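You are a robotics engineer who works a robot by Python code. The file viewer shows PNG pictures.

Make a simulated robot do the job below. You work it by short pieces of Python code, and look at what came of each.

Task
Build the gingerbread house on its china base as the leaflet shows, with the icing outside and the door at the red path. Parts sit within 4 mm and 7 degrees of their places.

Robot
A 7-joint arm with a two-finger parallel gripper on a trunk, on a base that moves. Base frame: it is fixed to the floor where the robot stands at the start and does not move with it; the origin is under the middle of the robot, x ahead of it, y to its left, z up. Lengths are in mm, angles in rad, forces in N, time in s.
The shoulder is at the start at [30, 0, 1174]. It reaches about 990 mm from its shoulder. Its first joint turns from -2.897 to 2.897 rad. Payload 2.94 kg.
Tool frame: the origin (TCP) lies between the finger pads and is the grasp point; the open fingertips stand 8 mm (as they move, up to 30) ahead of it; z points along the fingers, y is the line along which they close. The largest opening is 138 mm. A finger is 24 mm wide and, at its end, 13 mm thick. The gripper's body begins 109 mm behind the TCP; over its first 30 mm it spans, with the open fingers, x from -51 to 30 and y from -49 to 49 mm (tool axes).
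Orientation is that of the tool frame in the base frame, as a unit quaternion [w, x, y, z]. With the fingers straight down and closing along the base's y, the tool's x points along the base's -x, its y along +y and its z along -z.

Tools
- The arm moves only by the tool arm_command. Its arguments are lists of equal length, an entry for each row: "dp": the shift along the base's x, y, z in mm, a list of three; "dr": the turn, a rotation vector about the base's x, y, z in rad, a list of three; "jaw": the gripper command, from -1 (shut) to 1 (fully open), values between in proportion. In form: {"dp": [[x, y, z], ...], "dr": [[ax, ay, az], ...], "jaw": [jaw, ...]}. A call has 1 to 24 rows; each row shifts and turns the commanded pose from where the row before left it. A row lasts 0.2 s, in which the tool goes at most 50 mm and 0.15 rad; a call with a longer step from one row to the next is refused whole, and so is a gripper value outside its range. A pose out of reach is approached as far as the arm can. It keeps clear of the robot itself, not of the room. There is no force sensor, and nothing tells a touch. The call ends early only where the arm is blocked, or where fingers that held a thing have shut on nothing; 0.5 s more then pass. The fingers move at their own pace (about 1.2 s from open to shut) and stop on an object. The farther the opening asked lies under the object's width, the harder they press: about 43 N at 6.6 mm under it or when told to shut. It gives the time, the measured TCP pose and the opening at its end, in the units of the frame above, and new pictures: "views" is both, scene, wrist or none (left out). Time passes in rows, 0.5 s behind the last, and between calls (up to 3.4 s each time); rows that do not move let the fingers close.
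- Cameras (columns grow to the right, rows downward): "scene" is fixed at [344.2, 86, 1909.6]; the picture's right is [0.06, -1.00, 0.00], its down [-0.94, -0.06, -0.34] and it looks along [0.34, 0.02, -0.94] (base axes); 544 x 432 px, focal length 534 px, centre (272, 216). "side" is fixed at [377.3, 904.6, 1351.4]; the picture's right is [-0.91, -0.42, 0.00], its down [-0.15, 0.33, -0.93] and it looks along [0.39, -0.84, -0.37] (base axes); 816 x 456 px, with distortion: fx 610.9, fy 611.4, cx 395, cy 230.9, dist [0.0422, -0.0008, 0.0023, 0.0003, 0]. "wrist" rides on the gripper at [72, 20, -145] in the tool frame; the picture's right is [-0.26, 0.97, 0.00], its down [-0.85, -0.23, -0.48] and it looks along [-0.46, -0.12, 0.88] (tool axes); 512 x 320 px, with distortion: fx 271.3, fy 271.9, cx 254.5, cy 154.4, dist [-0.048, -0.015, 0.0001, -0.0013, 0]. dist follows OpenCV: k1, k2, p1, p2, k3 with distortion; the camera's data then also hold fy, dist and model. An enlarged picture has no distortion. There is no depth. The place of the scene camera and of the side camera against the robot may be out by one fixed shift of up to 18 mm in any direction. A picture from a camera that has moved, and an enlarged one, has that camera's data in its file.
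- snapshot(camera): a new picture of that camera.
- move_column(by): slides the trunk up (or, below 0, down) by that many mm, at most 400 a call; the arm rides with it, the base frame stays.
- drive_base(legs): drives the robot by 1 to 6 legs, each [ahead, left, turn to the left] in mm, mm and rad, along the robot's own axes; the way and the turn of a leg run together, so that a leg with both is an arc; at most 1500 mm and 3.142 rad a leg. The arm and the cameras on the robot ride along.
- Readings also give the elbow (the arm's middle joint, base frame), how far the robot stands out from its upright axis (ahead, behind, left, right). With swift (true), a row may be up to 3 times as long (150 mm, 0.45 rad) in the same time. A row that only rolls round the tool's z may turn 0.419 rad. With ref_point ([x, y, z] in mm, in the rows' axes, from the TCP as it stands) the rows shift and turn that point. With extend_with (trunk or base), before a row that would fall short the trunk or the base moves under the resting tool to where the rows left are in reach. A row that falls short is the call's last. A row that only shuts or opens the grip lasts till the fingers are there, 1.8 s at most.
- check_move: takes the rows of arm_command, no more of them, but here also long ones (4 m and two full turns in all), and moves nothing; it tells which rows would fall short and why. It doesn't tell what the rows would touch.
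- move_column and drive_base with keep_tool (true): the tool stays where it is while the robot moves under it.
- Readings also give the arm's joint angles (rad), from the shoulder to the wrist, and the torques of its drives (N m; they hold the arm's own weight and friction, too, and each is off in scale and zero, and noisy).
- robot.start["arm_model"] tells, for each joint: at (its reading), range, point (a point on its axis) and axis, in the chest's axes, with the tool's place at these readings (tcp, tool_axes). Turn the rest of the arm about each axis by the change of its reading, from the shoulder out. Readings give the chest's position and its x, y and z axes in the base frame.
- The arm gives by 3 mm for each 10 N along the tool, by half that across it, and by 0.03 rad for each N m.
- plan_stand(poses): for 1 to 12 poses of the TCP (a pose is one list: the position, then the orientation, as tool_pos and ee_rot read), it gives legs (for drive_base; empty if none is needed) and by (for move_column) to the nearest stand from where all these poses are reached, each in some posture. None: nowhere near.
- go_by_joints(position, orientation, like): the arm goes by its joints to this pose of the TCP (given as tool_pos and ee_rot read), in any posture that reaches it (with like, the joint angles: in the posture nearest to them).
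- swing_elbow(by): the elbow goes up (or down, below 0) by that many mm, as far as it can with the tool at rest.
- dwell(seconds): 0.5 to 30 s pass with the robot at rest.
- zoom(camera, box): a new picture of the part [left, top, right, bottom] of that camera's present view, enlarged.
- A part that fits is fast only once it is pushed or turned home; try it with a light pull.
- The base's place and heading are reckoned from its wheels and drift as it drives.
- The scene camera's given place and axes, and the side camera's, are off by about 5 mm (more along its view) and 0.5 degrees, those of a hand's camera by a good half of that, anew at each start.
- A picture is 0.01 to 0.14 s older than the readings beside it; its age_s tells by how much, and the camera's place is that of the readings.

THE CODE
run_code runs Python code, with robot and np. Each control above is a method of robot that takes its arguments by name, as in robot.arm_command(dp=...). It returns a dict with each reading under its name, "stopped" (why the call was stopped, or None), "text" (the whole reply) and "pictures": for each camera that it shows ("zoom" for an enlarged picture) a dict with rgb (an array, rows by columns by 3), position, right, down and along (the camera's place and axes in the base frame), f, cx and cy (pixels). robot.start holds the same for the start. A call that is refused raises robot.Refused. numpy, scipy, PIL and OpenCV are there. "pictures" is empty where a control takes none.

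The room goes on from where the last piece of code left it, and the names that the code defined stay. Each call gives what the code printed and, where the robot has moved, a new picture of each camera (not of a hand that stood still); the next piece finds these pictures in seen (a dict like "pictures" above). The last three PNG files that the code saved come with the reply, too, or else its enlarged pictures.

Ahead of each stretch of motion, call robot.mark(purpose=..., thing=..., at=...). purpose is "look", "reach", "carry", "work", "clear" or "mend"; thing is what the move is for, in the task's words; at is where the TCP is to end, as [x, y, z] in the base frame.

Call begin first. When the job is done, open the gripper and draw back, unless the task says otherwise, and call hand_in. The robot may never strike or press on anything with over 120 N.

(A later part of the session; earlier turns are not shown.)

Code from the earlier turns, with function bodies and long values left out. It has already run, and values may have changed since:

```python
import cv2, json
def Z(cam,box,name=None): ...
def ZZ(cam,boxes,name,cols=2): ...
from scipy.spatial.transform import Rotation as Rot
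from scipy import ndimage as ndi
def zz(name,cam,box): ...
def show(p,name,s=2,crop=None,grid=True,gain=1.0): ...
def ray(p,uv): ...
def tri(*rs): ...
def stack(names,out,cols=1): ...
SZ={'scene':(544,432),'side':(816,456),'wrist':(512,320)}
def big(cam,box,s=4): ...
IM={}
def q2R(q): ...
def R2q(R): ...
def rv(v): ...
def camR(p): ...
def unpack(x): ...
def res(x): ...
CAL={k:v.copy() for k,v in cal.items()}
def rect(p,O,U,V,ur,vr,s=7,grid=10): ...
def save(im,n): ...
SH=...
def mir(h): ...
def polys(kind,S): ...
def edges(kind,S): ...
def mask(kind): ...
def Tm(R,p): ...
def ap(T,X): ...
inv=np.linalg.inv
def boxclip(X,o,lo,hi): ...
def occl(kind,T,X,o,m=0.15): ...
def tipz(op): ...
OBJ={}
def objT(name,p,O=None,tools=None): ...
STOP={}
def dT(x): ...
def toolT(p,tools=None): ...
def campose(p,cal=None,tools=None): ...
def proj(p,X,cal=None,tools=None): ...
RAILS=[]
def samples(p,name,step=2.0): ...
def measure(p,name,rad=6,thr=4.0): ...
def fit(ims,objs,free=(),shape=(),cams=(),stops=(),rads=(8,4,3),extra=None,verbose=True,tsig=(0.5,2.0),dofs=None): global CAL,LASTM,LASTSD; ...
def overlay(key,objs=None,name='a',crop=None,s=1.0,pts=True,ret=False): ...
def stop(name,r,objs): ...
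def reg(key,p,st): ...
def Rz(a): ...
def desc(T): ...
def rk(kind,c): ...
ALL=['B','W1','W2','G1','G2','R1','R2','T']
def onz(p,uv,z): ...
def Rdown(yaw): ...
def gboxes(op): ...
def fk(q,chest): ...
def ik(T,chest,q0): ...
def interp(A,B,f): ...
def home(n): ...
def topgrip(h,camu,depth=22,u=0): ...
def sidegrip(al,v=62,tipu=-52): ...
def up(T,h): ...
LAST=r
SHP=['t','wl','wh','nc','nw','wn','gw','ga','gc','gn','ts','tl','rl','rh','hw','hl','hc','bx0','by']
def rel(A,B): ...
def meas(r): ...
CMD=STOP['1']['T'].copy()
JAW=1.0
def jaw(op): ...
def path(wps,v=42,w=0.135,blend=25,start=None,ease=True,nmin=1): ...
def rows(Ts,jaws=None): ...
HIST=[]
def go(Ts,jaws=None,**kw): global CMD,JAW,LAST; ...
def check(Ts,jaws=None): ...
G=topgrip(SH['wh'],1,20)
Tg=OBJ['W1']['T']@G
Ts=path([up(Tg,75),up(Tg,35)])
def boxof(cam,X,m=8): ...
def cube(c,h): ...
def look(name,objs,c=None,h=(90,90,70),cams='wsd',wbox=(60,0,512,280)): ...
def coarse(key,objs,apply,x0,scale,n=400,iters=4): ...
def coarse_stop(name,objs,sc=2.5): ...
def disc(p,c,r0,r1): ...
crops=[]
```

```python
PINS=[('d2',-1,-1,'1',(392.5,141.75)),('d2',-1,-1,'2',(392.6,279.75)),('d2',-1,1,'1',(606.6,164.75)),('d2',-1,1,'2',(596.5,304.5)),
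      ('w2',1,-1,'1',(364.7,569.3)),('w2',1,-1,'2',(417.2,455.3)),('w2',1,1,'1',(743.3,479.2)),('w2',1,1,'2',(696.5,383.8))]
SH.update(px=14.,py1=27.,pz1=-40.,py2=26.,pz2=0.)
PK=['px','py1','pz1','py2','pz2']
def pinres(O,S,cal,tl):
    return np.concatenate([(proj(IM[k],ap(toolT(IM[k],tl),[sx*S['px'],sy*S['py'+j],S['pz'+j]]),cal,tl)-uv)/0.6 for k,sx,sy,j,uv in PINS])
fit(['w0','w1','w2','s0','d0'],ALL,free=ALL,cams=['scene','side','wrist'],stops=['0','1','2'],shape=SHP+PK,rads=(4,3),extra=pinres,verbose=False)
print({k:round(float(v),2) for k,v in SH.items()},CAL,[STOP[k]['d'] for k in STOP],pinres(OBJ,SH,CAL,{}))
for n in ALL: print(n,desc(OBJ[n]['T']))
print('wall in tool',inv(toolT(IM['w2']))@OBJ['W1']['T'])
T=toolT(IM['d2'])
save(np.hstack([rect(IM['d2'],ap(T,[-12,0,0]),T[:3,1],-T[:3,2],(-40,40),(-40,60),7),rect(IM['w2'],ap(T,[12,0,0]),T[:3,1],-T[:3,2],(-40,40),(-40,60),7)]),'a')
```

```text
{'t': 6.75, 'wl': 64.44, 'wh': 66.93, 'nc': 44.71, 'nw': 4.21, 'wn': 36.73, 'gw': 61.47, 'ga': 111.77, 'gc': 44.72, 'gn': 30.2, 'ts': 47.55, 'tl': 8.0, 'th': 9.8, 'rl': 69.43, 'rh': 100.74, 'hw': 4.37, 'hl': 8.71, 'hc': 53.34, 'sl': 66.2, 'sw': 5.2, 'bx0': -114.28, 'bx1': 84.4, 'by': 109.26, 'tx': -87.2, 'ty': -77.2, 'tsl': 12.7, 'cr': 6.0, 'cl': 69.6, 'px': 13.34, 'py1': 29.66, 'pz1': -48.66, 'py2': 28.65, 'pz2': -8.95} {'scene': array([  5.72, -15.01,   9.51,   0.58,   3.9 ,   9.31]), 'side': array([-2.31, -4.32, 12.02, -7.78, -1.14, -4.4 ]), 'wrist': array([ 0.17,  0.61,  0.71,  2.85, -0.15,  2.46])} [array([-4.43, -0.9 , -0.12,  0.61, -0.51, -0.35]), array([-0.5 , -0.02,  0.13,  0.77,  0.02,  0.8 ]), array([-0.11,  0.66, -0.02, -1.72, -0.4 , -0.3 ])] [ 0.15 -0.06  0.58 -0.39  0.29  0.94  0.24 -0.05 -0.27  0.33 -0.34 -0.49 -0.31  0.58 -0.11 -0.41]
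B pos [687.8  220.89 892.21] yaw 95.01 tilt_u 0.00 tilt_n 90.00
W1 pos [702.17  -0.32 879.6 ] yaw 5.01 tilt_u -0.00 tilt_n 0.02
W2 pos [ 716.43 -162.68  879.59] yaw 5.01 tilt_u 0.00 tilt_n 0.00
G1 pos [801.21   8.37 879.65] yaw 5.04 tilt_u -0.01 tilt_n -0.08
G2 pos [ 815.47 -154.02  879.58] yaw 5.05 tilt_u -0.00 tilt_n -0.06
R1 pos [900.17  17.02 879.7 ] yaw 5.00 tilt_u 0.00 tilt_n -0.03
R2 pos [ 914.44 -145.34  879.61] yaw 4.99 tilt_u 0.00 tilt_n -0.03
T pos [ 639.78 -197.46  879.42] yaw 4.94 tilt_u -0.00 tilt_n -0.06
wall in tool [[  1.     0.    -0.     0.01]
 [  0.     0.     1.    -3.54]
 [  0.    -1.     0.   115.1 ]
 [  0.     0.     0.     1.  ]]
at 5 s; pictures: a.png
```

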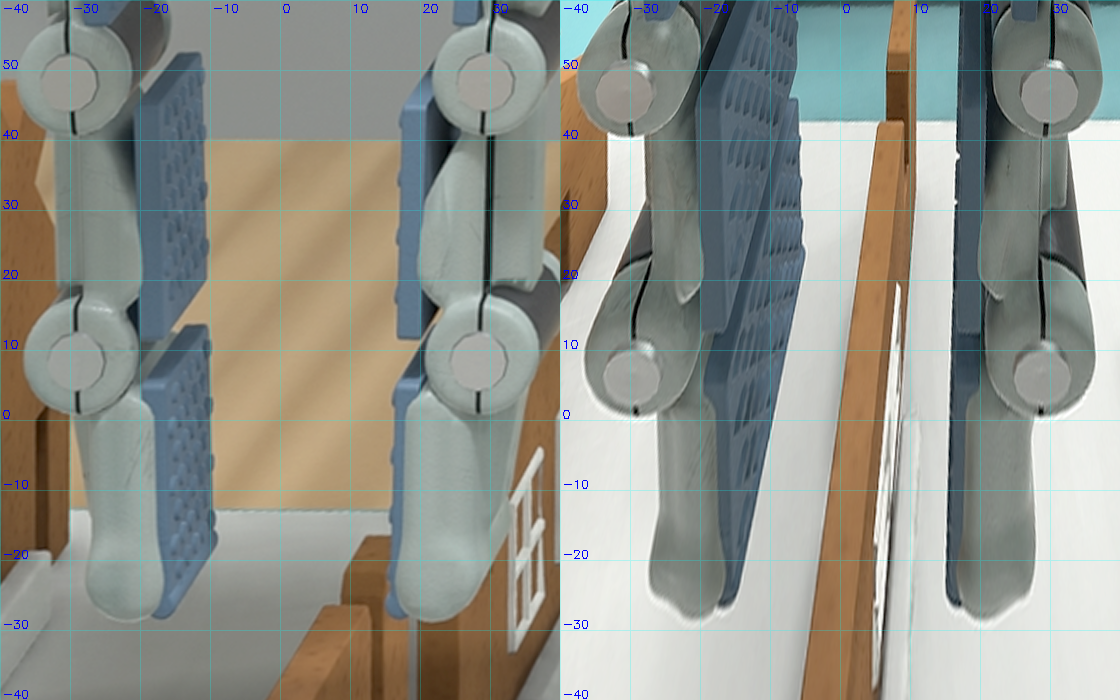

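```python
def tipz(op): return float(np.interp(op,[0,30,60,100,138],[28.5,28.5,27,20,8]))
def topgrip(h,camu,depth=22,u=0):
    x=np.array([camu,0,0.]);z=np.array([0,-1.,0]);return Tm(np.array([x,np.cross(z,x),z]).T,[u,h-depth+28.5,0])
def setrails():
    RAILS.clear()
    for n in ['W1','W2','G1','G2','R1','R2']: RAILS.append((OBJ[n]['T'].copy(),(-32,-2,-13),(32,15,13)))
    RAILS.append((OBJ['T']['T'].copy(),(-17,-2,-13),(17,14,13)))
setrails()
def tool(name): return STOP[name]['T']@dT(STOP[name]['d'])
def seterr(name):
    global ERR;ERR=rel(CMD,tool(name));print('true-cmd',ERR[0],ERR[1]*1e3)
def aim(T): return Tm(rv(-ERR[1])@T[:3,:3],T[:3,3]-ERR[0])
seterr('2')
Tg=OBJ['W1']['T']@topgrip(SH['wh'],1,21)
robot.mark(purpose='reach',thing='first side wall',at=Tg[:3,3].round(1).tolist())
Ts=path([aim(up(Tg,22)),aim(Tg)],v=16,blend=6);n=len(Ts)
r=go(Ts+[Ts[-1]]*2,[JAW]*n+[jaw(2)]*2)
look('3',ALL)
fit(['w3'],[o for o in ALL if o!='W1'],stops=['3'],rads=(8,4,3));print(STOP['3']['d']);seterr('3')
overlay('w3',name='a',s=.8);overlay('d3',name='b')
```

```text
true-cmd [ 0.47 -0.2   0.84] [-4.25  3.06  1.65]
rows 6 t 7.5 stopped None pos [702.7, -0.8, 952.4] meas-cmd [ 0.98 -0.68 -0.8 ] [ 4.35  0.32 -5.15] open 7.4 
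 q [0.243, 0.536, 0.372, 1.941, -0.276, 0.71, -1.36] tq [0.32, -14.72, 2.84, -6.37, 0.1, 0.01, -0.11] trunk [-395.0, 59.0]
w3/B n=25 med=0.33 | w3/G1 n=169 med=0.30 | w3/G2 n=25 med=0.23 | w3/R1 n=21 med=0.01
[ 0.07  0.54 -1.96 -0.59  0.74  0.47]
true-cmd [ 0.44 -0.81  1.16] [ 1.83 -1.   -3.01]
at 8 s; pictures: scene, wrist, side, a.png, b.png
```

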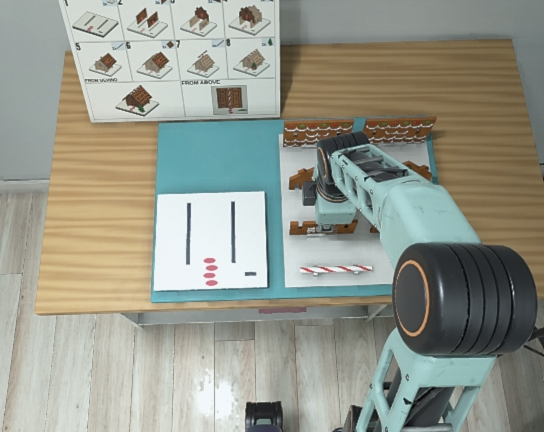

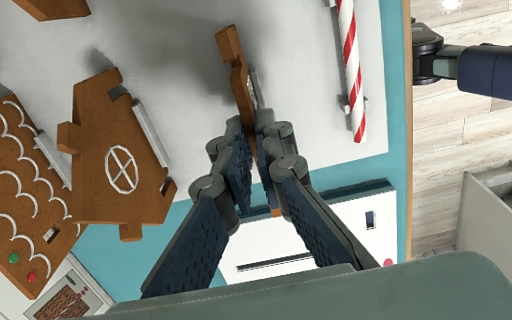

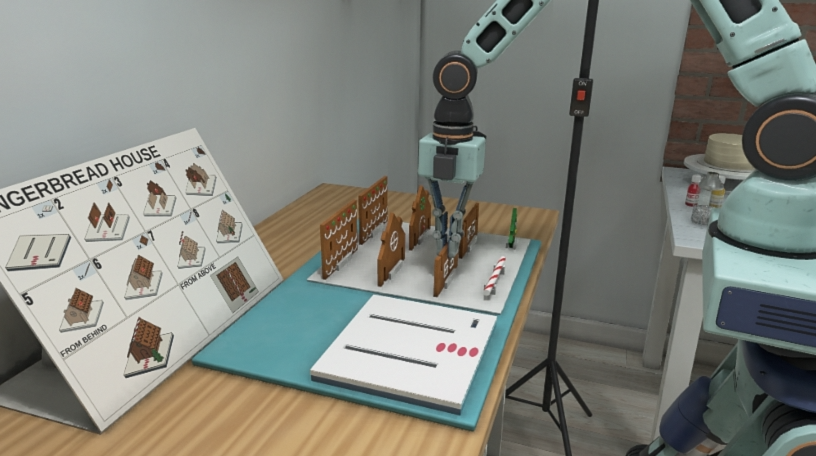

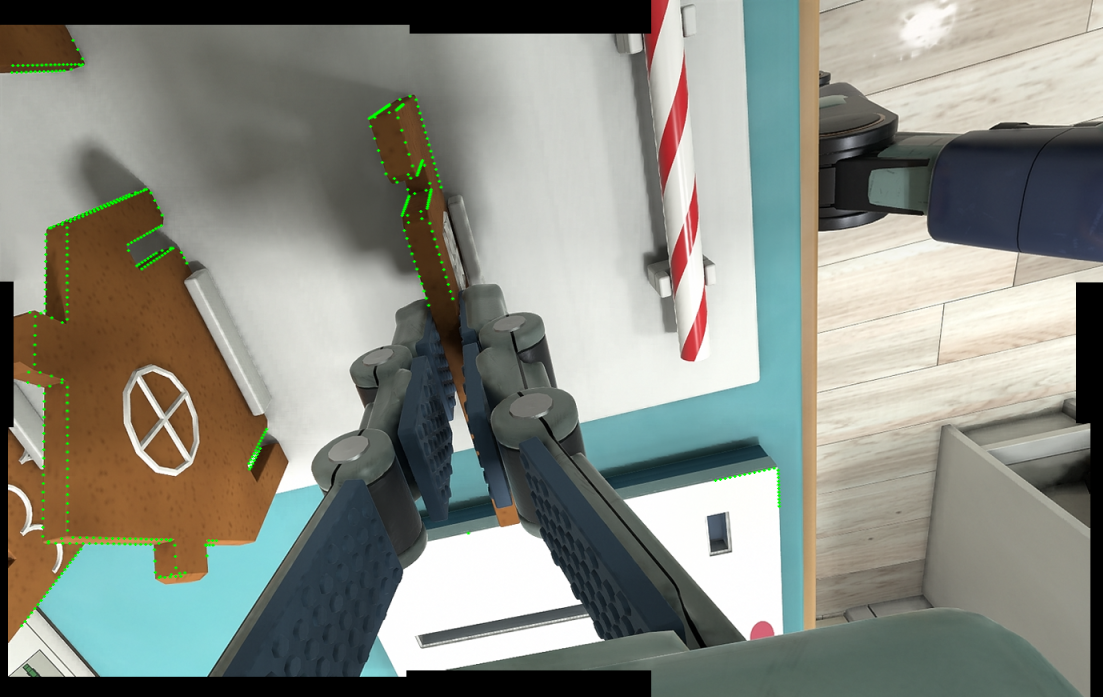

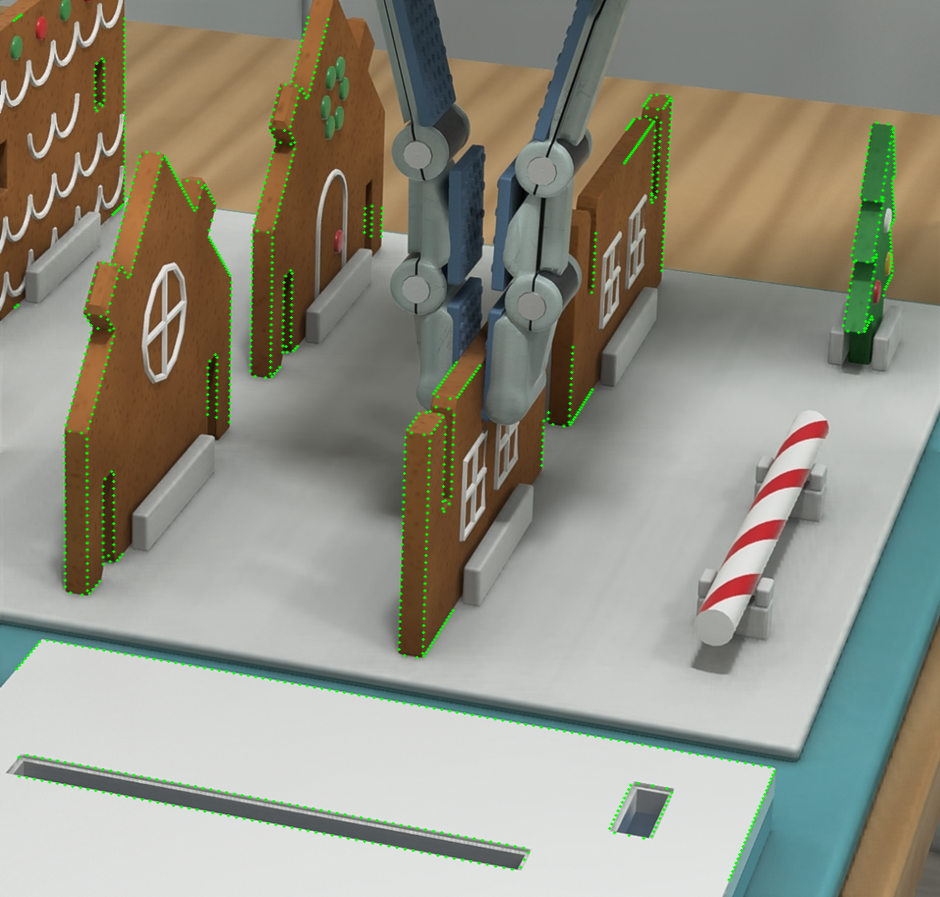

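```python
def hold(n,st): OBJ[n]=dict(kind=OBJ[n]['kind'],T=inv(tool(st))@OBJ[n]['T'],held=True)
RACK={n:OBJ[n]['T'].copy() for n in ALL}
hold('W1','3')
fit(['w3','d3','s3'],['W1'],free=['W1'],rads=(4,3));print(OBJ['W1']['T'].round(4).tolist())
def target(n,h,dz=0): return up(OBJ['B']['T']@home(h),dz)@inv(OBJ[n]['T'])
ERR=(np.array([.4,-.5,1.]),np.zeros(3))
Tp=target('W1','WL');Th=aim(target('W1','WL',7+7))
Ts=path([up(CMD,52),up(Th,22),Th],blend=22);check(Ts)
print([T[:3,3].round().tolist() for T in Ts])
robot.mark(purpose='carry',thing='first side wall',at=Tp[:3,3].round(1).tolist())
r=go(Ts)
look('4',ALL,c=ap(OBJ['B']['T'],[-10,0,30]),h=(110,115,50))
overlay('w4',name='a',s=.8);overlay('d4',name='b',s=.8)
```

```text
w3/W1 n=121 med=0.31 | d3/W1 n=150 med=0.28 | s3/W1 n=43 med=0.15
[[1.0, -0.0084, 0.0032, -0.0794], [-0.0032, -0.0018, 1.0, 0.1207], [-0.0084, -1.0, -0.0018, 74.5302], [0.0, 0.0, 0.0, 1.0]]
14 every row is in reach
[[702.0, -0.0, 976.0], [701.0, 13.0, 1005.0], [699.0, 35.0, 1004.0], [698.0, 58.0, 1003.0], [696.0, 81.0, 1002.0], [694.0, 104.0, 1001.0], [693.0, 126.0, 1000.0], [691.0, 149.0, 999.0], [689.0, 172.0, 998.0], [688.0, 195.0, 998.0], [686.0, 217.0, 997.0], [685.0, 240.0, 996.0], [683.0, 263.0, 990.0], [683.0, 266.0, 973.0]]
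rows 14 t 10.8 stopped None pos [684.4, 266.6, 970.7] meas-cmd [ 1.61  0.7  -2.03] [ 3.53 -1.4  -8.19] open 6.7 
 q [-0.529, 0.63, 0.093, 1.653, -0.075, 0.853, 0.578] tq [0.74, -18.27, 1.76, -7.01, 0.09, -0.07, -0.15] trunk [-395.0, 59.0]
at 11 s; pictures: scene, wrist, side, a.png, b.png
```

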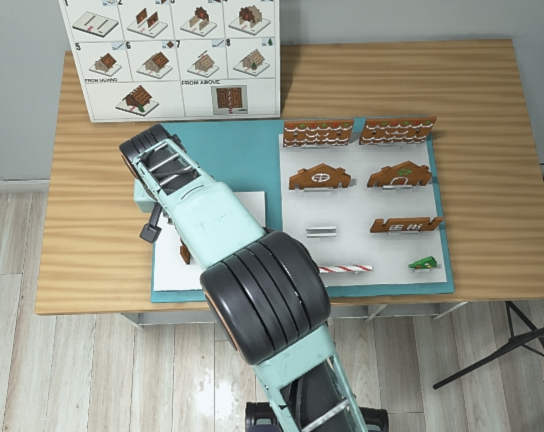

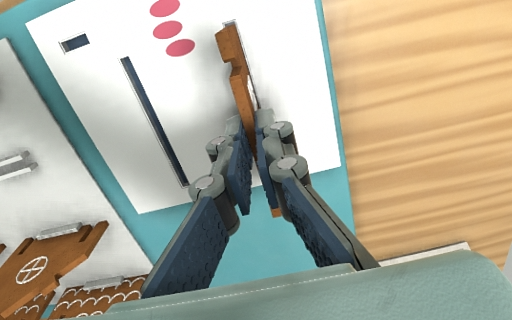

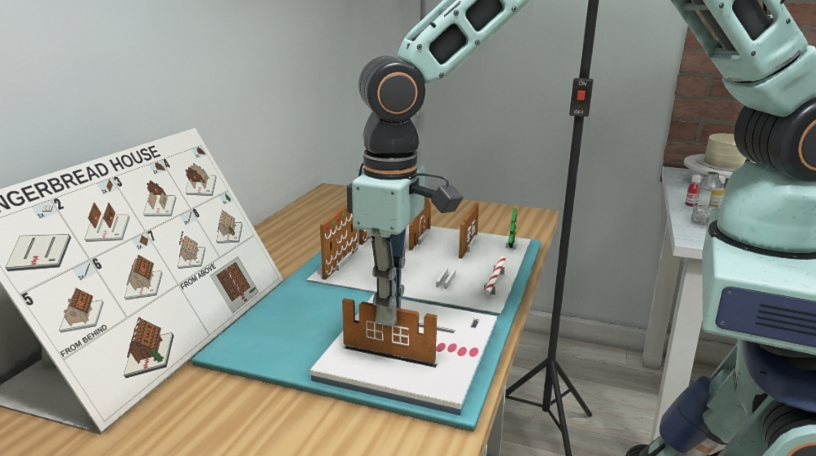

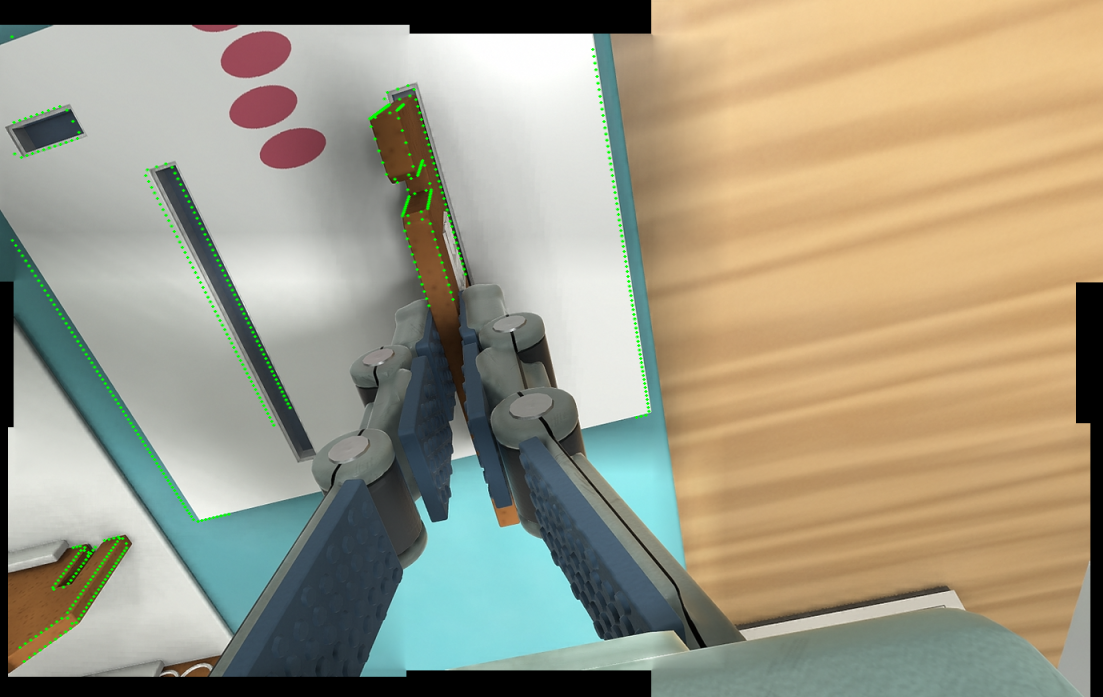

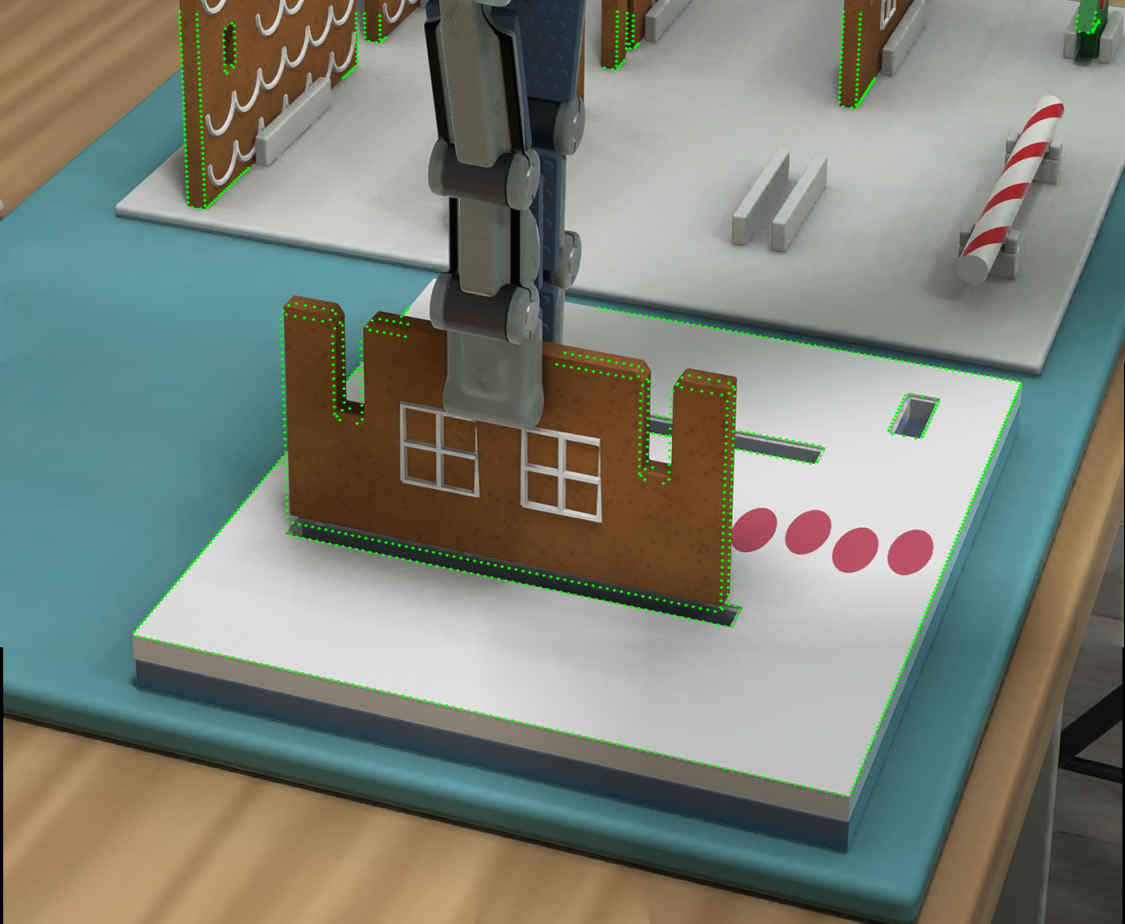

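```python
OBJ['W1h']=OBJ['W1'];OBJ['W1']=dict(kind='W',T=RACK['W1'],upright=.002)
CUR=[o if o!='W1' else 'W1h' for o in ALL]
for s in'34': STOP[s]['objs']=list(CUR)
fit.__defaults__=fit.__defaults__[:-2]+((1.0,2.5),None)
def hold(n,st):
    OBJ[n+'h']=dict(kind=OBJ[n]['kind'],T=inv(tool(st))@OBJ[n]['T'],held=True);CUR[CUR.index(n)]=n+'h';STOP[st]['objs']=list(CUR)
def off(n,h,st=None):
    T=tool(st)@OBJ[n]['T'] if OBJ[n].get('held') else OBJ[n]['T'];dp,dr=rel(home(h),inv(OBJ[BN]['T'])@T);print(n,'off its place (base axes)',dp,'mrad',dr*1e3);return dp,dr
BN='B'
coarse_stop('4',CUR,1.5)
fit(['w4','d4'],CUR,free=['W1h'],stops=['4'],rads=(10,6,3));print(STOP['4']['d']);seterr('4');off('W1h','WL','4')
fit(['w0','w1','w2','w3','w4','d3','d4','s0','d0'],ALL+['W1h'],free=ALL+['W1h'],cams=['scene','side','wrist'],stops=list('01234'),shape=SHP+PK,rads=(3,),extra=pinres,verbose=True)
print({k:round(float(v),2) for k,v in SH.items()},CAL,[STOP[k]['d'] for k in STOP])
seterr('4');off('W1h','WL','4')
for n in ALL: print(n,desc(OBJ[n]['T']))
T=OBJ['B']['T']
save(np.vstack([np.hstack([rect(IM[k],T[:3,3],T[:3,0],T[:3,1],(x-10,x+10),(y-16,y+16),11,5) for x,y in[(-62,45),(62,45),(-62,-45),(62,-45),(-87,-78)]]) for k in('s0','w4')]),'b')
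overlay('w4',name='a',crop=(0,0,900,600),s=1.3)
```

```text
coarse [ 0.62 -1.22 -1.65] 0.7872283266008897
w4/B n=158 med=0.07 | w4/W1h n=132 med=0.40 | w4/G1 n=104 med=0.24 | d4/B n=328 med=0.16 | d4/W1h n=290 med=0.19 | d4/W2 n=41 med=0.14 | d4/G2 n=36 med=0.11 | d4/R1 n=126 med=0.33 | d4/R2 n=20 med=0.30 | d4/T n=6 med=0.19
[ 0.14 -1.02 -1.56  2.03  1.83  1.97]
true-cmd [ 1.54 -0.33 -0.48] [ 2.    3.61 -7.56]
W1h off its place (base axes) [ 0.85  0.83 12.74] mrad [10.25  1.79 -9.07]
w0/B n=55 med=0.08 | w0/W1 n=151 med=0.13 | w0/W2 n=102 med=0.07 | w0/T n=87 med=0.21 | w1/B n=120 med=0.09 | w1/W1 n=217 med=0.14 | w1/W2 n=208 med=0.09 | w1/G1 n=178 med=0.21 | w1/G2 n=253 med=0.14 | w1/R1 n=95 med=0.11 | w1/R2 n=97 med=0.09 | w1/T n=43 med=0.16 | w2/B n=38 med=0.06 | w2/W1 n=208 med=0.29 | w2/G1 n=170 med=0.29 | w2/G2 n=50 med=0.12 | w2/R1 n=81 med=0.10 | w3/B n=25 med=0.20 | w3/G1 n=170 med=0.28 | w3/G2 n=24 med=0.09 | w3/R1 n=21 med=0.04 | w3/W1h n=124 med=0.30 | w4/B n=158 med=0.08 | w4/G1 n=104 med=0.25 | w4/W1h n=132 med=0.70 | d3/B n=134 med=0.17 | d3/W2 n=123 med=0.13 | d3/G1 n=253 med=0.16 | d3/G2 n=175 med=0.16 | d3/R2 n=64 med=0.10 | d3/T n=81 med=0.29 | d3/W1h n=150 med=0.30 | d4/B n=329 med=0.08 | d4/W2 n=41 med=0.11 | d4/G2 n=36 med=0.10 | d4/R1 n=126 med=0.30 | d4/R2 n=20 med=0.29 | d4/T n=6 med=0.12 | d4/W1h n=290 med=0.23 | s0/B n=408 med=0.07 | s0/W1 n=221 med=0.13 | s0/W2 n=293 med=0.20 | s0/G1 n=230 med=0.20 | s0/G2 n=318 med=0.21 | s0/R1 n=247 med=0.08 | s0/R2 n=347 med=0.14 | s0/T n=70 med=0.36 | d0/B n=408 med=0.11 | d0/W1 n=260 med=0.18 | d0/W2 n=258 med=0.18 | d0/G1 n=261 med=0.23 | d0/G2 n=256 med=0.22 | d0/R1 n=342 med=0.17 | d0/R2 n=337 med=0.18 | d0/T n=85 med=0.27
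{'t': 6.75, 'wl': 64.6, 'wh': 67.23, 'nc': 44.83, 'nw': 4.22, 'wn': 37.0, 'gw': 61.63, 'ga': 112.04, 'gc': 44.83, 'gn': 30.28, 'ts': 47.65, 'tl': 8.01, 'th': 9.8, 'rl': 69.61, 'rh': 100.98, 'hw': 4.38, 'hl': 8.72, 'hc': 53.48, 'sl': 66.2, 'sw': 5.2, 'bx0': -114.75, 'bx1': 84.4, 'by': 109.52, 'tx': -87.2, 'ty': -77.2, 'tsl': 12.7, 'cr': 6.0, 'cl': 69.6, 'px': 13.58, 'py1': 29.71, 'pz1': -48.63, 'py2': 28.71, 'pz2': -8.83} {'scene': array([  5.46, -14.76,   8.2 ,   0.4 ,   3.79,   8.74]), 'side': array([-2.17, -3.19,  9.91, -7.83, -1.58, -4.82]), 'wrist': array([ 0.17,  0.45,  0.46,  3.48, -0.69,  2.33])} [array([-4.17, -1.03,  0.09,  0.34, -0.31, -1.01]), array([-0.7 , -0.09,  0.59,  0.56, -0.32,  0.12]), array([-0.43,  0.69,  0.86, -2.07, -1.13, -1.02]), array([-0.25,  0.68, -1.07,  0.22, -0.28,  0.09]), array([ 0.02, -0.34, -0.74,  0.6 ,  1.27,  1.24])]
true-cmd [ 1.61  0.35 -1.3 ] [ 3.47  3.17 -6.82]
W1h off its place (base axes) [ 0.86  0.24 12.36] mrad [ 4.63  1.16 -8.31]
B pos [687.83 221.55 890.83] yaw 95.05 tilt_u 0.00 tilt_n 90.00
W1 pos [702.2   -0.19 878.08] yaw 5.04 tilt_u -0.00 tilt_n 0.00
W2 pos [ 716.58 -162.97  878.08] yaw 5.03 tilt_u 0.00 tilt_n -0.01
G1 pos [801.44   8.58 878.22] yaw 5.09 tilt_u -0.02 tilt_n -0.06
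G2 pos [ 815.83 -154.22  878.17] yaw 5.08 tilt_u -0.00 tilt_n -0.05
R1 pos [900.64  17.29 878.24] yaw 5.03 tilt_u 0.00 tilt_n -0.01
R2 pos [ 915.07 -145.47  878.12] yaw 5.02 tilt_u 0.00 tilt_n -0.02
T pos [ 639.77 -197.93  878.06] yaw 4.88 tilt_u 0.00 tilt_n -0.05
at 11 s; pictures: b.png, a.png
```

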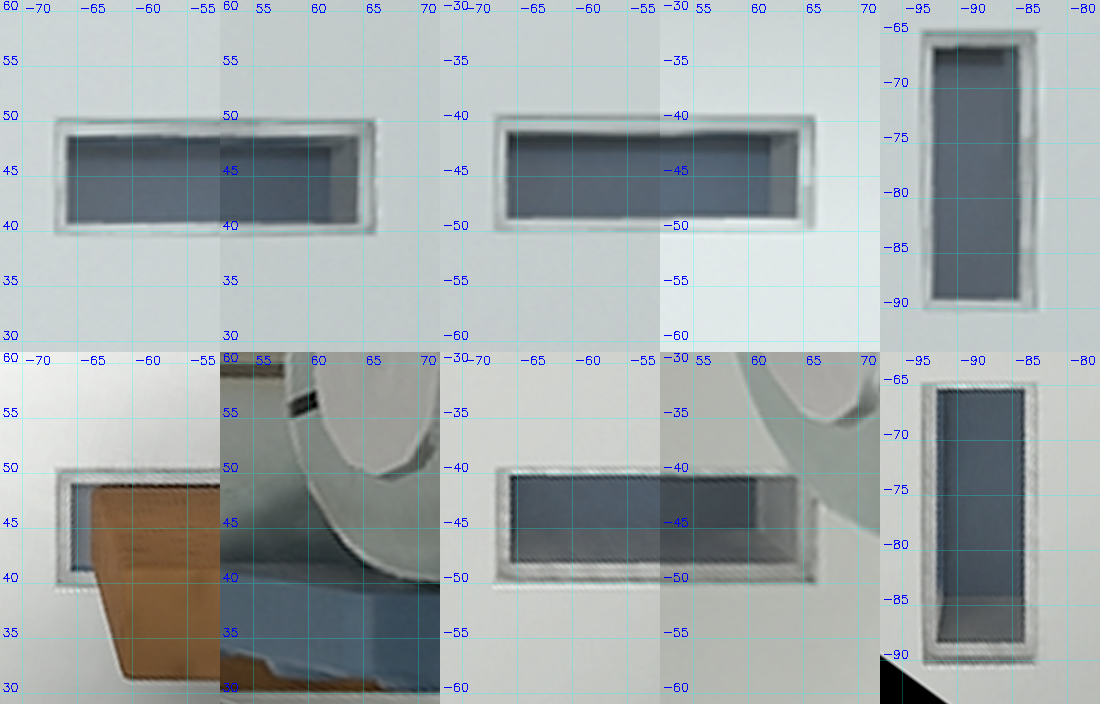

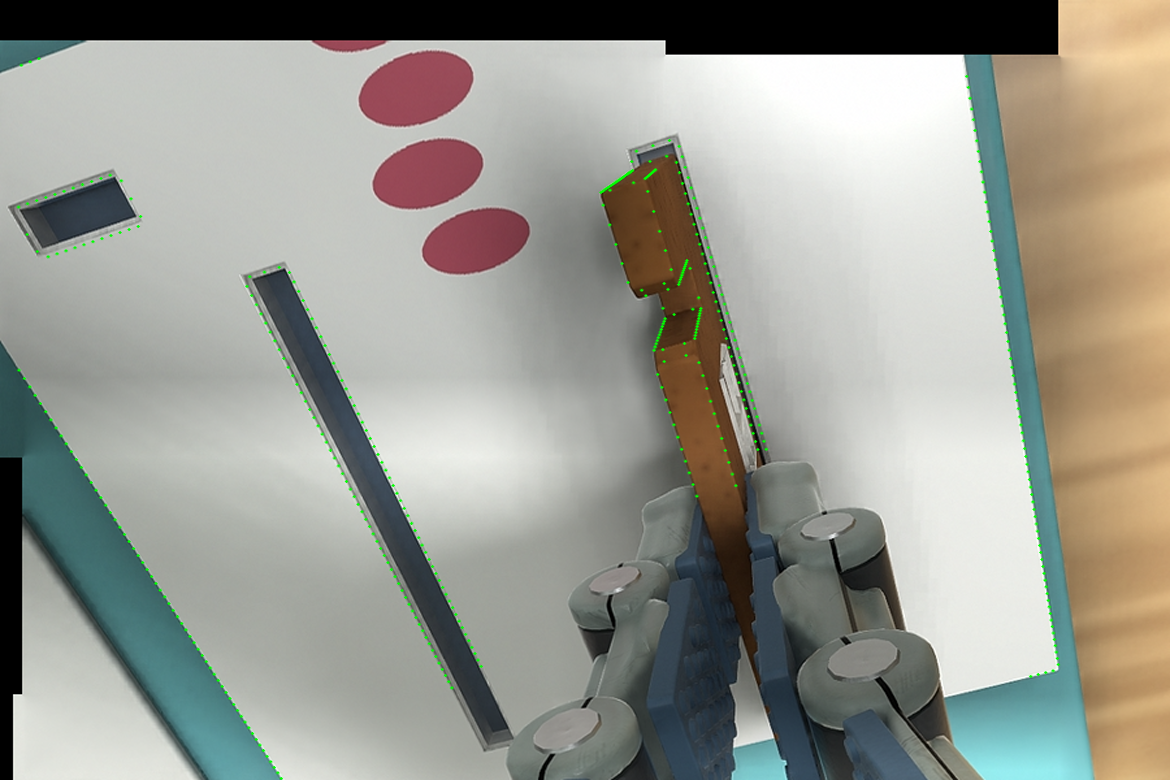

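```python
OBJ['B']['T']=OBJ['B']['T']@dT([-0.45,0,0,0,0,0]);SH['bx0']+=.45;SH['bx1']+=.45;SH.update(sl=66.55,tx=-87.6,ty=-77.55,tsl=12.75,sd=7.7)
setrails()
fit(['w4','d4'],CUR,free=['W1h'],stops=['4'],rads=(4,3));seterr('4');off('W1h','WL','4')
Ts=[aim(target('W1h','WL',d)) for d in(10.5,8.5,6,3,0)]
r=go(Ts)
def house_look(name,cams='wd',h=(110,115,60)): look(name,CUR,c=ap(OBJ[BN]['T'],[-10,0,h[2]-20]),h=h,cams=cams)
house_look('5')
def guess(name):
    "start the fit from the commanded pose plus the last error"
    T=Tm(rv(ERR[1])@CMD[:3,:3],CMD[:3,3]+ERR[0]);D=inv(STOP[name]['T'])@T;STOP[name]['d']=np.r_[D[:3,3]*.7,0,0,0]
coarse_stop('5',CUR,1.5)
fit(['w5','d5'],CUR,free=['W1h'],stops=['5'],rads=(8,5,3));seterr('5');off('W1h','WL','5')
overlay('d5',name='a',s=.8,objs=[])
```

```text
w4/B n=164 med=0.08 | w4/W1h n=131 med=0.56 | w4/G1 n=104 med=0.23 | d4/B n=332 med=0.08 | d4/W1h n=295 med=0.18 | d4/W2 n=42 med=0.10 | d4/G2 n=36 med=0.10 | d4/R1 n=127 med=0.29 | d4/R2 n=20 med=0.30 | d4/T n=6 med=0.12
true-cmd [ 1.6   0.44 -1.38] [ 2.67  3.4  -6.84]
W1h off its place (base axes) [ 1.19  0.59 13.25] mrad [ 7.39  1.85 -9.32]
rows 5 t 11.9 stopped None pos [683.2, 265.8, 966.8] meas-cmd [1.73 0.06 7.32] [ 0.59  2.7  -3.56] open 6.7 
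 q [-0.536, 0.642, 0.089, 1.651, -0.087, 0.85, 0.578] tq [0.3, -10.46, 1.77, -2.62, 0.22, -0.15, -0.05] trunk [-395.0, 59.0]
coarse [ 0.6  -0.91  0.44] 0.8132633570189071
w5/B n=155 med=0.03 | w5/W1h n=85 med=0.50 | w5/G1 n=101 med=0.26 | d5/B n=342 med=0.08 | d5/W1h n=222 med=0.20 | d5/W2 n=62 med=0.07 | d5/G2 n=46 med=0.14 | d5/R1 n=147 med=0.28 | d5/R2 n=16 med=0.15 | d5/T n=38 med=0.29
true-cmd [ 1.46 -0.93  6.99] [ 0.18  3.65 -1.3 ]
W1h off its place (base axes) [-0.1  -2.31  8.17] mrad [-13.37  -1.69   5.26]
at 12 s; pictures: scene, wrist, side, a.png
```

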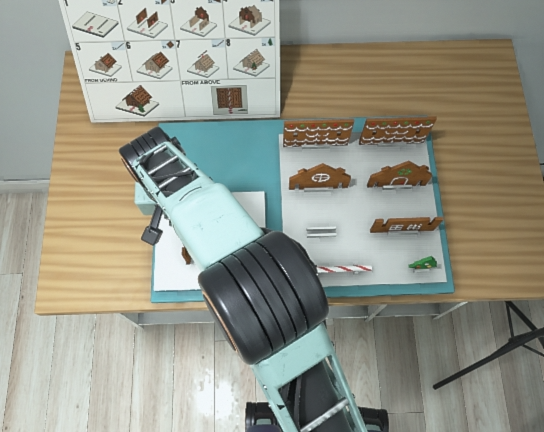

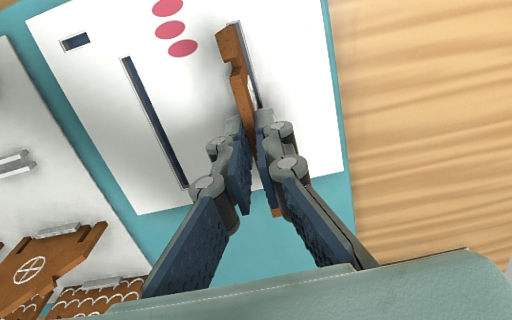

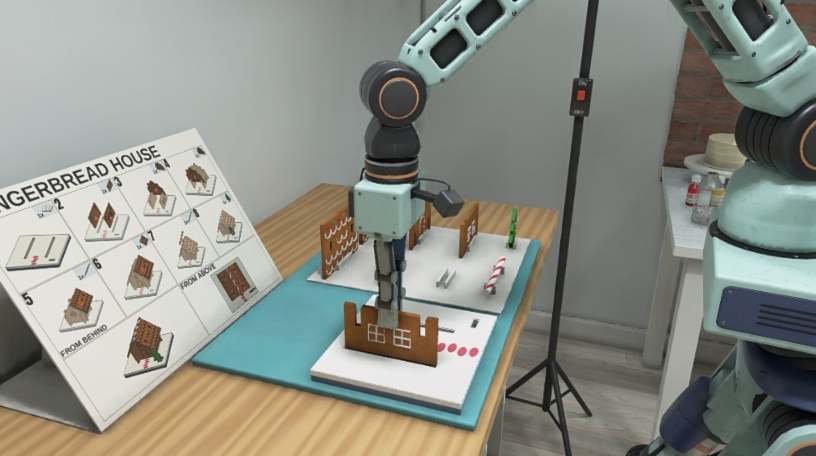

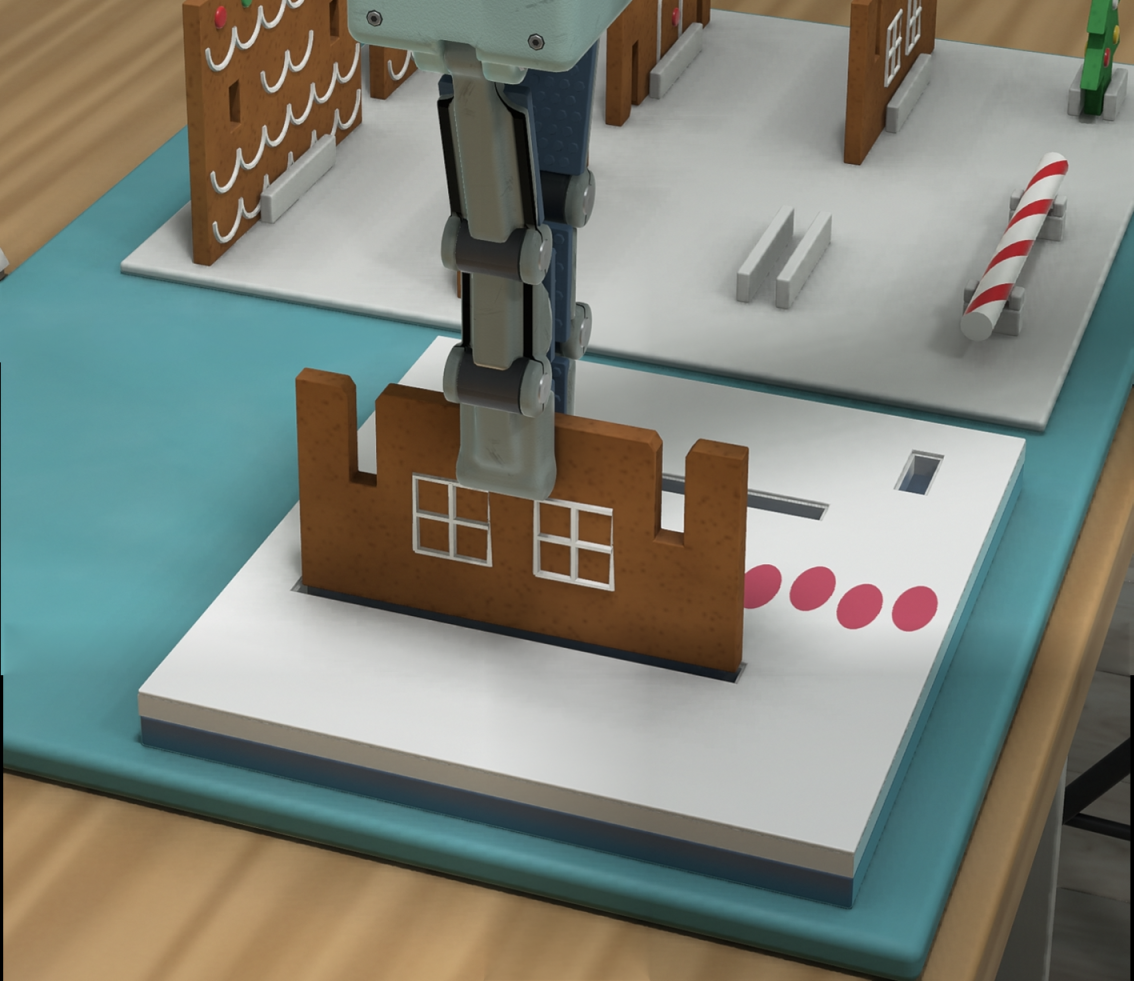

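```python
print(LAST['text']);print(HIST[-2][1]['text'])
for c,r in HIST:
    F,_=fk(r['joint angles'],[217.5,-30.7,1174]);print(rel(c,F)[0],rel(c,F)[1]*1e3,r['chest position'],r['robot x, y, heading'])
house_look('5b');coarse_stop('5b',CUR,1.5)
fit(['w5b','d5b'],CUR,free=['W1h'],stops=['5b'],rads=(8,5,3));seterr('5b');off('W1h','WL','5b')
print(seen['wrist']['position'],IM['w5']['position'],IM['w5b']['position'])
overlay('w5b',name='a',crop=(350,50,750,450),s=2.2)
```

```text
t: 11.9
tool_pos: [683.2, 265.8, 966.8]
ee_rot: [0.004, -0.045, 0.999, -0.004]
opening: 6.7
joint angles: [-0.536, 0.642, 0.089, 1.651, -0.087, 0.85, 0.578]
joint torques: [0.3, -10.46, 1.77, -2.62, 0.22, -0.15, -0.05]
elbow: [453.6, 98.9, 1442.4]
joints allow a turn about the tool's z of: [3.142, -4.189]
trunk travel left (down, up): [-395.0, 59.0]
robot x, y, heading: [215.9, -31.7, 0.002]
stands out: [518.0, 283.0, 350.0, 283.0]
chest position: [217.8, -31.0, 1175.0]
chest axes: [[1.0, 0.0019, 0.0009], [-0.0019, 1.0, 0.0007], [-0.0009, -0.0007, 1.0]]
t: 10.8
tool_pos: [684.4, 266.6, 970.7]
ee_rot: [0.005, -0.038, 0.999, 0.001]
opening: 6.7
joint angles: [-0.529, 0.63, 0.093, 1.653, -0.075, 0.853, 0.578]
joint torques: [0.74, -18.27, 1.76, -7.01, 0.09, -0.07, -0.15]
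elbow: [451.2, 91.9, 1446.6]
joints allow a turn about the tool's z of: [3.142, -4.189]
trunk travel left (down, up): [-395.0, 59.0]
robot x, y, heading: [215.8, -31.7, 0.002]
stands out: [519.0, 283.0, 348.0, 283.0]
chest position: [217.0, -30.6, 1175.2]
chest axes: [[1.0, 0.002, 0.0001], [-0.002, 1.0, -0.0001], [-0.0001, 0.0001, 1.0]]
[ 0.94 -0.63 -0.28] [-1.73  3.42 -1.08] [217.0, -30.6, 1175.2] [215.8, -31.7, 0.002]
[ 0.76 -1.18 -0.51] [ 4.2  -0.58 -5.15] [217.2, -30.6, 1175.2] [215.8, -31.7, 0.002]
[ 2.7   0.6  -1.82] [ 4.84  0.18 -9.18] [217.0, -30.6, 1175.2] [215.8, -31.7, 0.002]
[ 3.97 -0.19  5.61] [-0.32  2.26 -6.93] [217.8, -31.0, 1175.0] [215.9, -31.7, 0.002]
coarse [ 0.6  -0.91  0.44] 0.7420649784784689
w5b/B n=155 med=0.04 | w5b/W1h n=88 med=0.46 | w5b/G1 n=101 med=0.25 | d5b/B n=341 med=0.08 | d5b/W1h n=221 med=0.20 | d5b/W2 n=62 med=0.07 | d5b/G2 n=46 med=0.14 | d5b/R1 n=148 med=0.29 | d5b/R2 n=16 med=0.16 | d5b/T n=38 med=0.29
true-cmd [ 1.46 -0.92  6.99] [ 0.15  3.62 -1.3 ]
W1h off its place (base axes) [-0.11 -2.26  8.18] mrad [-12.74  -1.65   5.17]
[ 610.4  278.6 1109.6] [ 610.4  278.6 1109.6] [ 610.4  278.6 1109.6]
at 12 s; pictures: a.png
```

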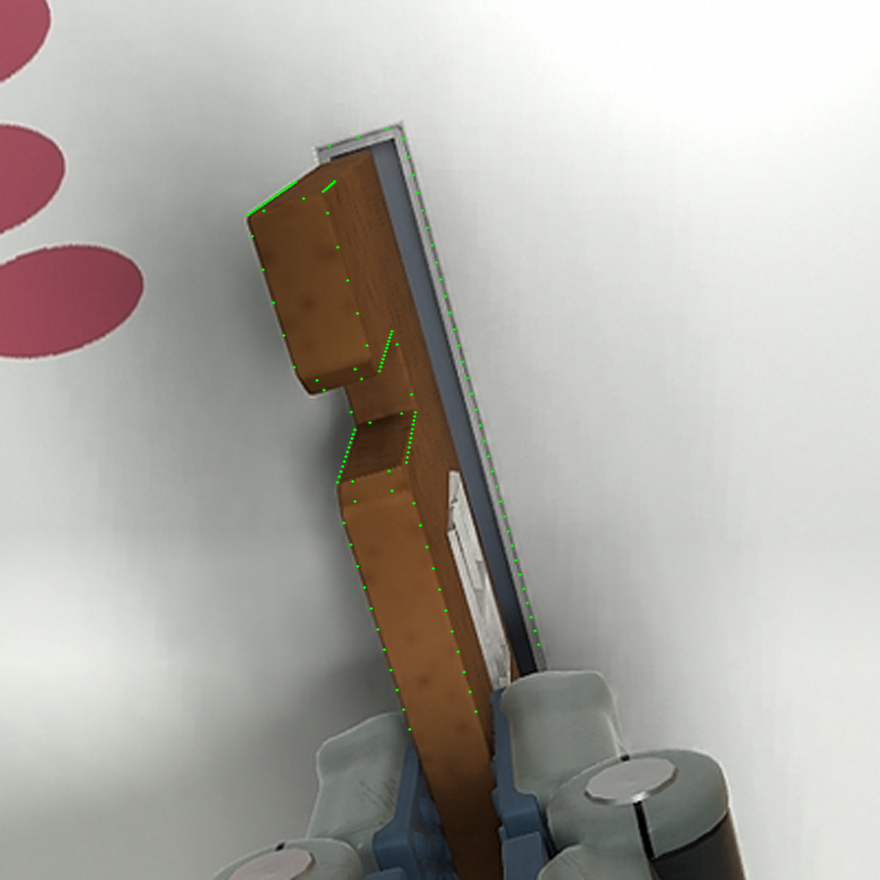

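```python
def shift(T,d,dr=(0,0,0)):
    Rb=OBJ[BN]['T'][:3,:3];return Tm(rv(Rb@np.array(dr,float)*1e-3)@T[:3,:3],T[:3,3]+Rb@np.array(d,float))
robot.mark(purpose='mend',thing='first side wall',at=Tp[:3,3].round(1).tolist())
r=go([shift(CMD,[0,0,5]),shift(CMD,[0,.4,9]),shift(CMD,[0,1.2,9.5],[0,0,-3])])
def locate(name,n,h,cams='wd',hh=(110,115,60),free=()):
    house_look(name,cams,hh);coarse_stop(name,[o for o in CUR if o!=n],1.5)
    fit([c+name for c in cams],CUR,free=[n]+list(free),stops=[name],rads=(8,5,3));seterr(name);return off(n,h,name)
locate('6','W1h','WL')
overlay('w6',name='a',crop=(350,50,750,450),s=2.2)
```

```text
rows 3 t 12.7 stopped None pos [681.7, 267.6, 969.9] meas-cmd [0.34 0.67 0.92] [ 0.88 -3.3  -2.53] open 6.7 
 q [-0.543, 0.628, 0.087, 1.663, -0.089, 0.846, 0.583] tq [0.39, -17.19, 1.16, -7.36, -0.06, 0.08, -0.11] trunk [-395.0, 59.0]
coarse [ 1.22 -1.61  0.64] 0.6307605606765888
w6/B n=160 med=0.03 | w6/W1h n=120 med=0.45 | w6/G1 n=103 med=0.25 | d6/B n=342 med=0.08 | d6/W1h n=291 med=0.22 | d6/W2 n=78 med=0.09 | d6/G2 n=31 med=0.11 | d6/R1 n=145 med=0.33 | d6/R2 n=24 med=0.17 | d6/T n=38 med=0.28
true-cmd [-0.37 -1.13  0.45] [-0.26 -2.54  1.83]
W1h off its place (base axes) [-1.65 -0.91 11.19] mrad [-9.12 -5.27  4.02]
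at 13 s; pictures: scene, wrist, side, a.png
```

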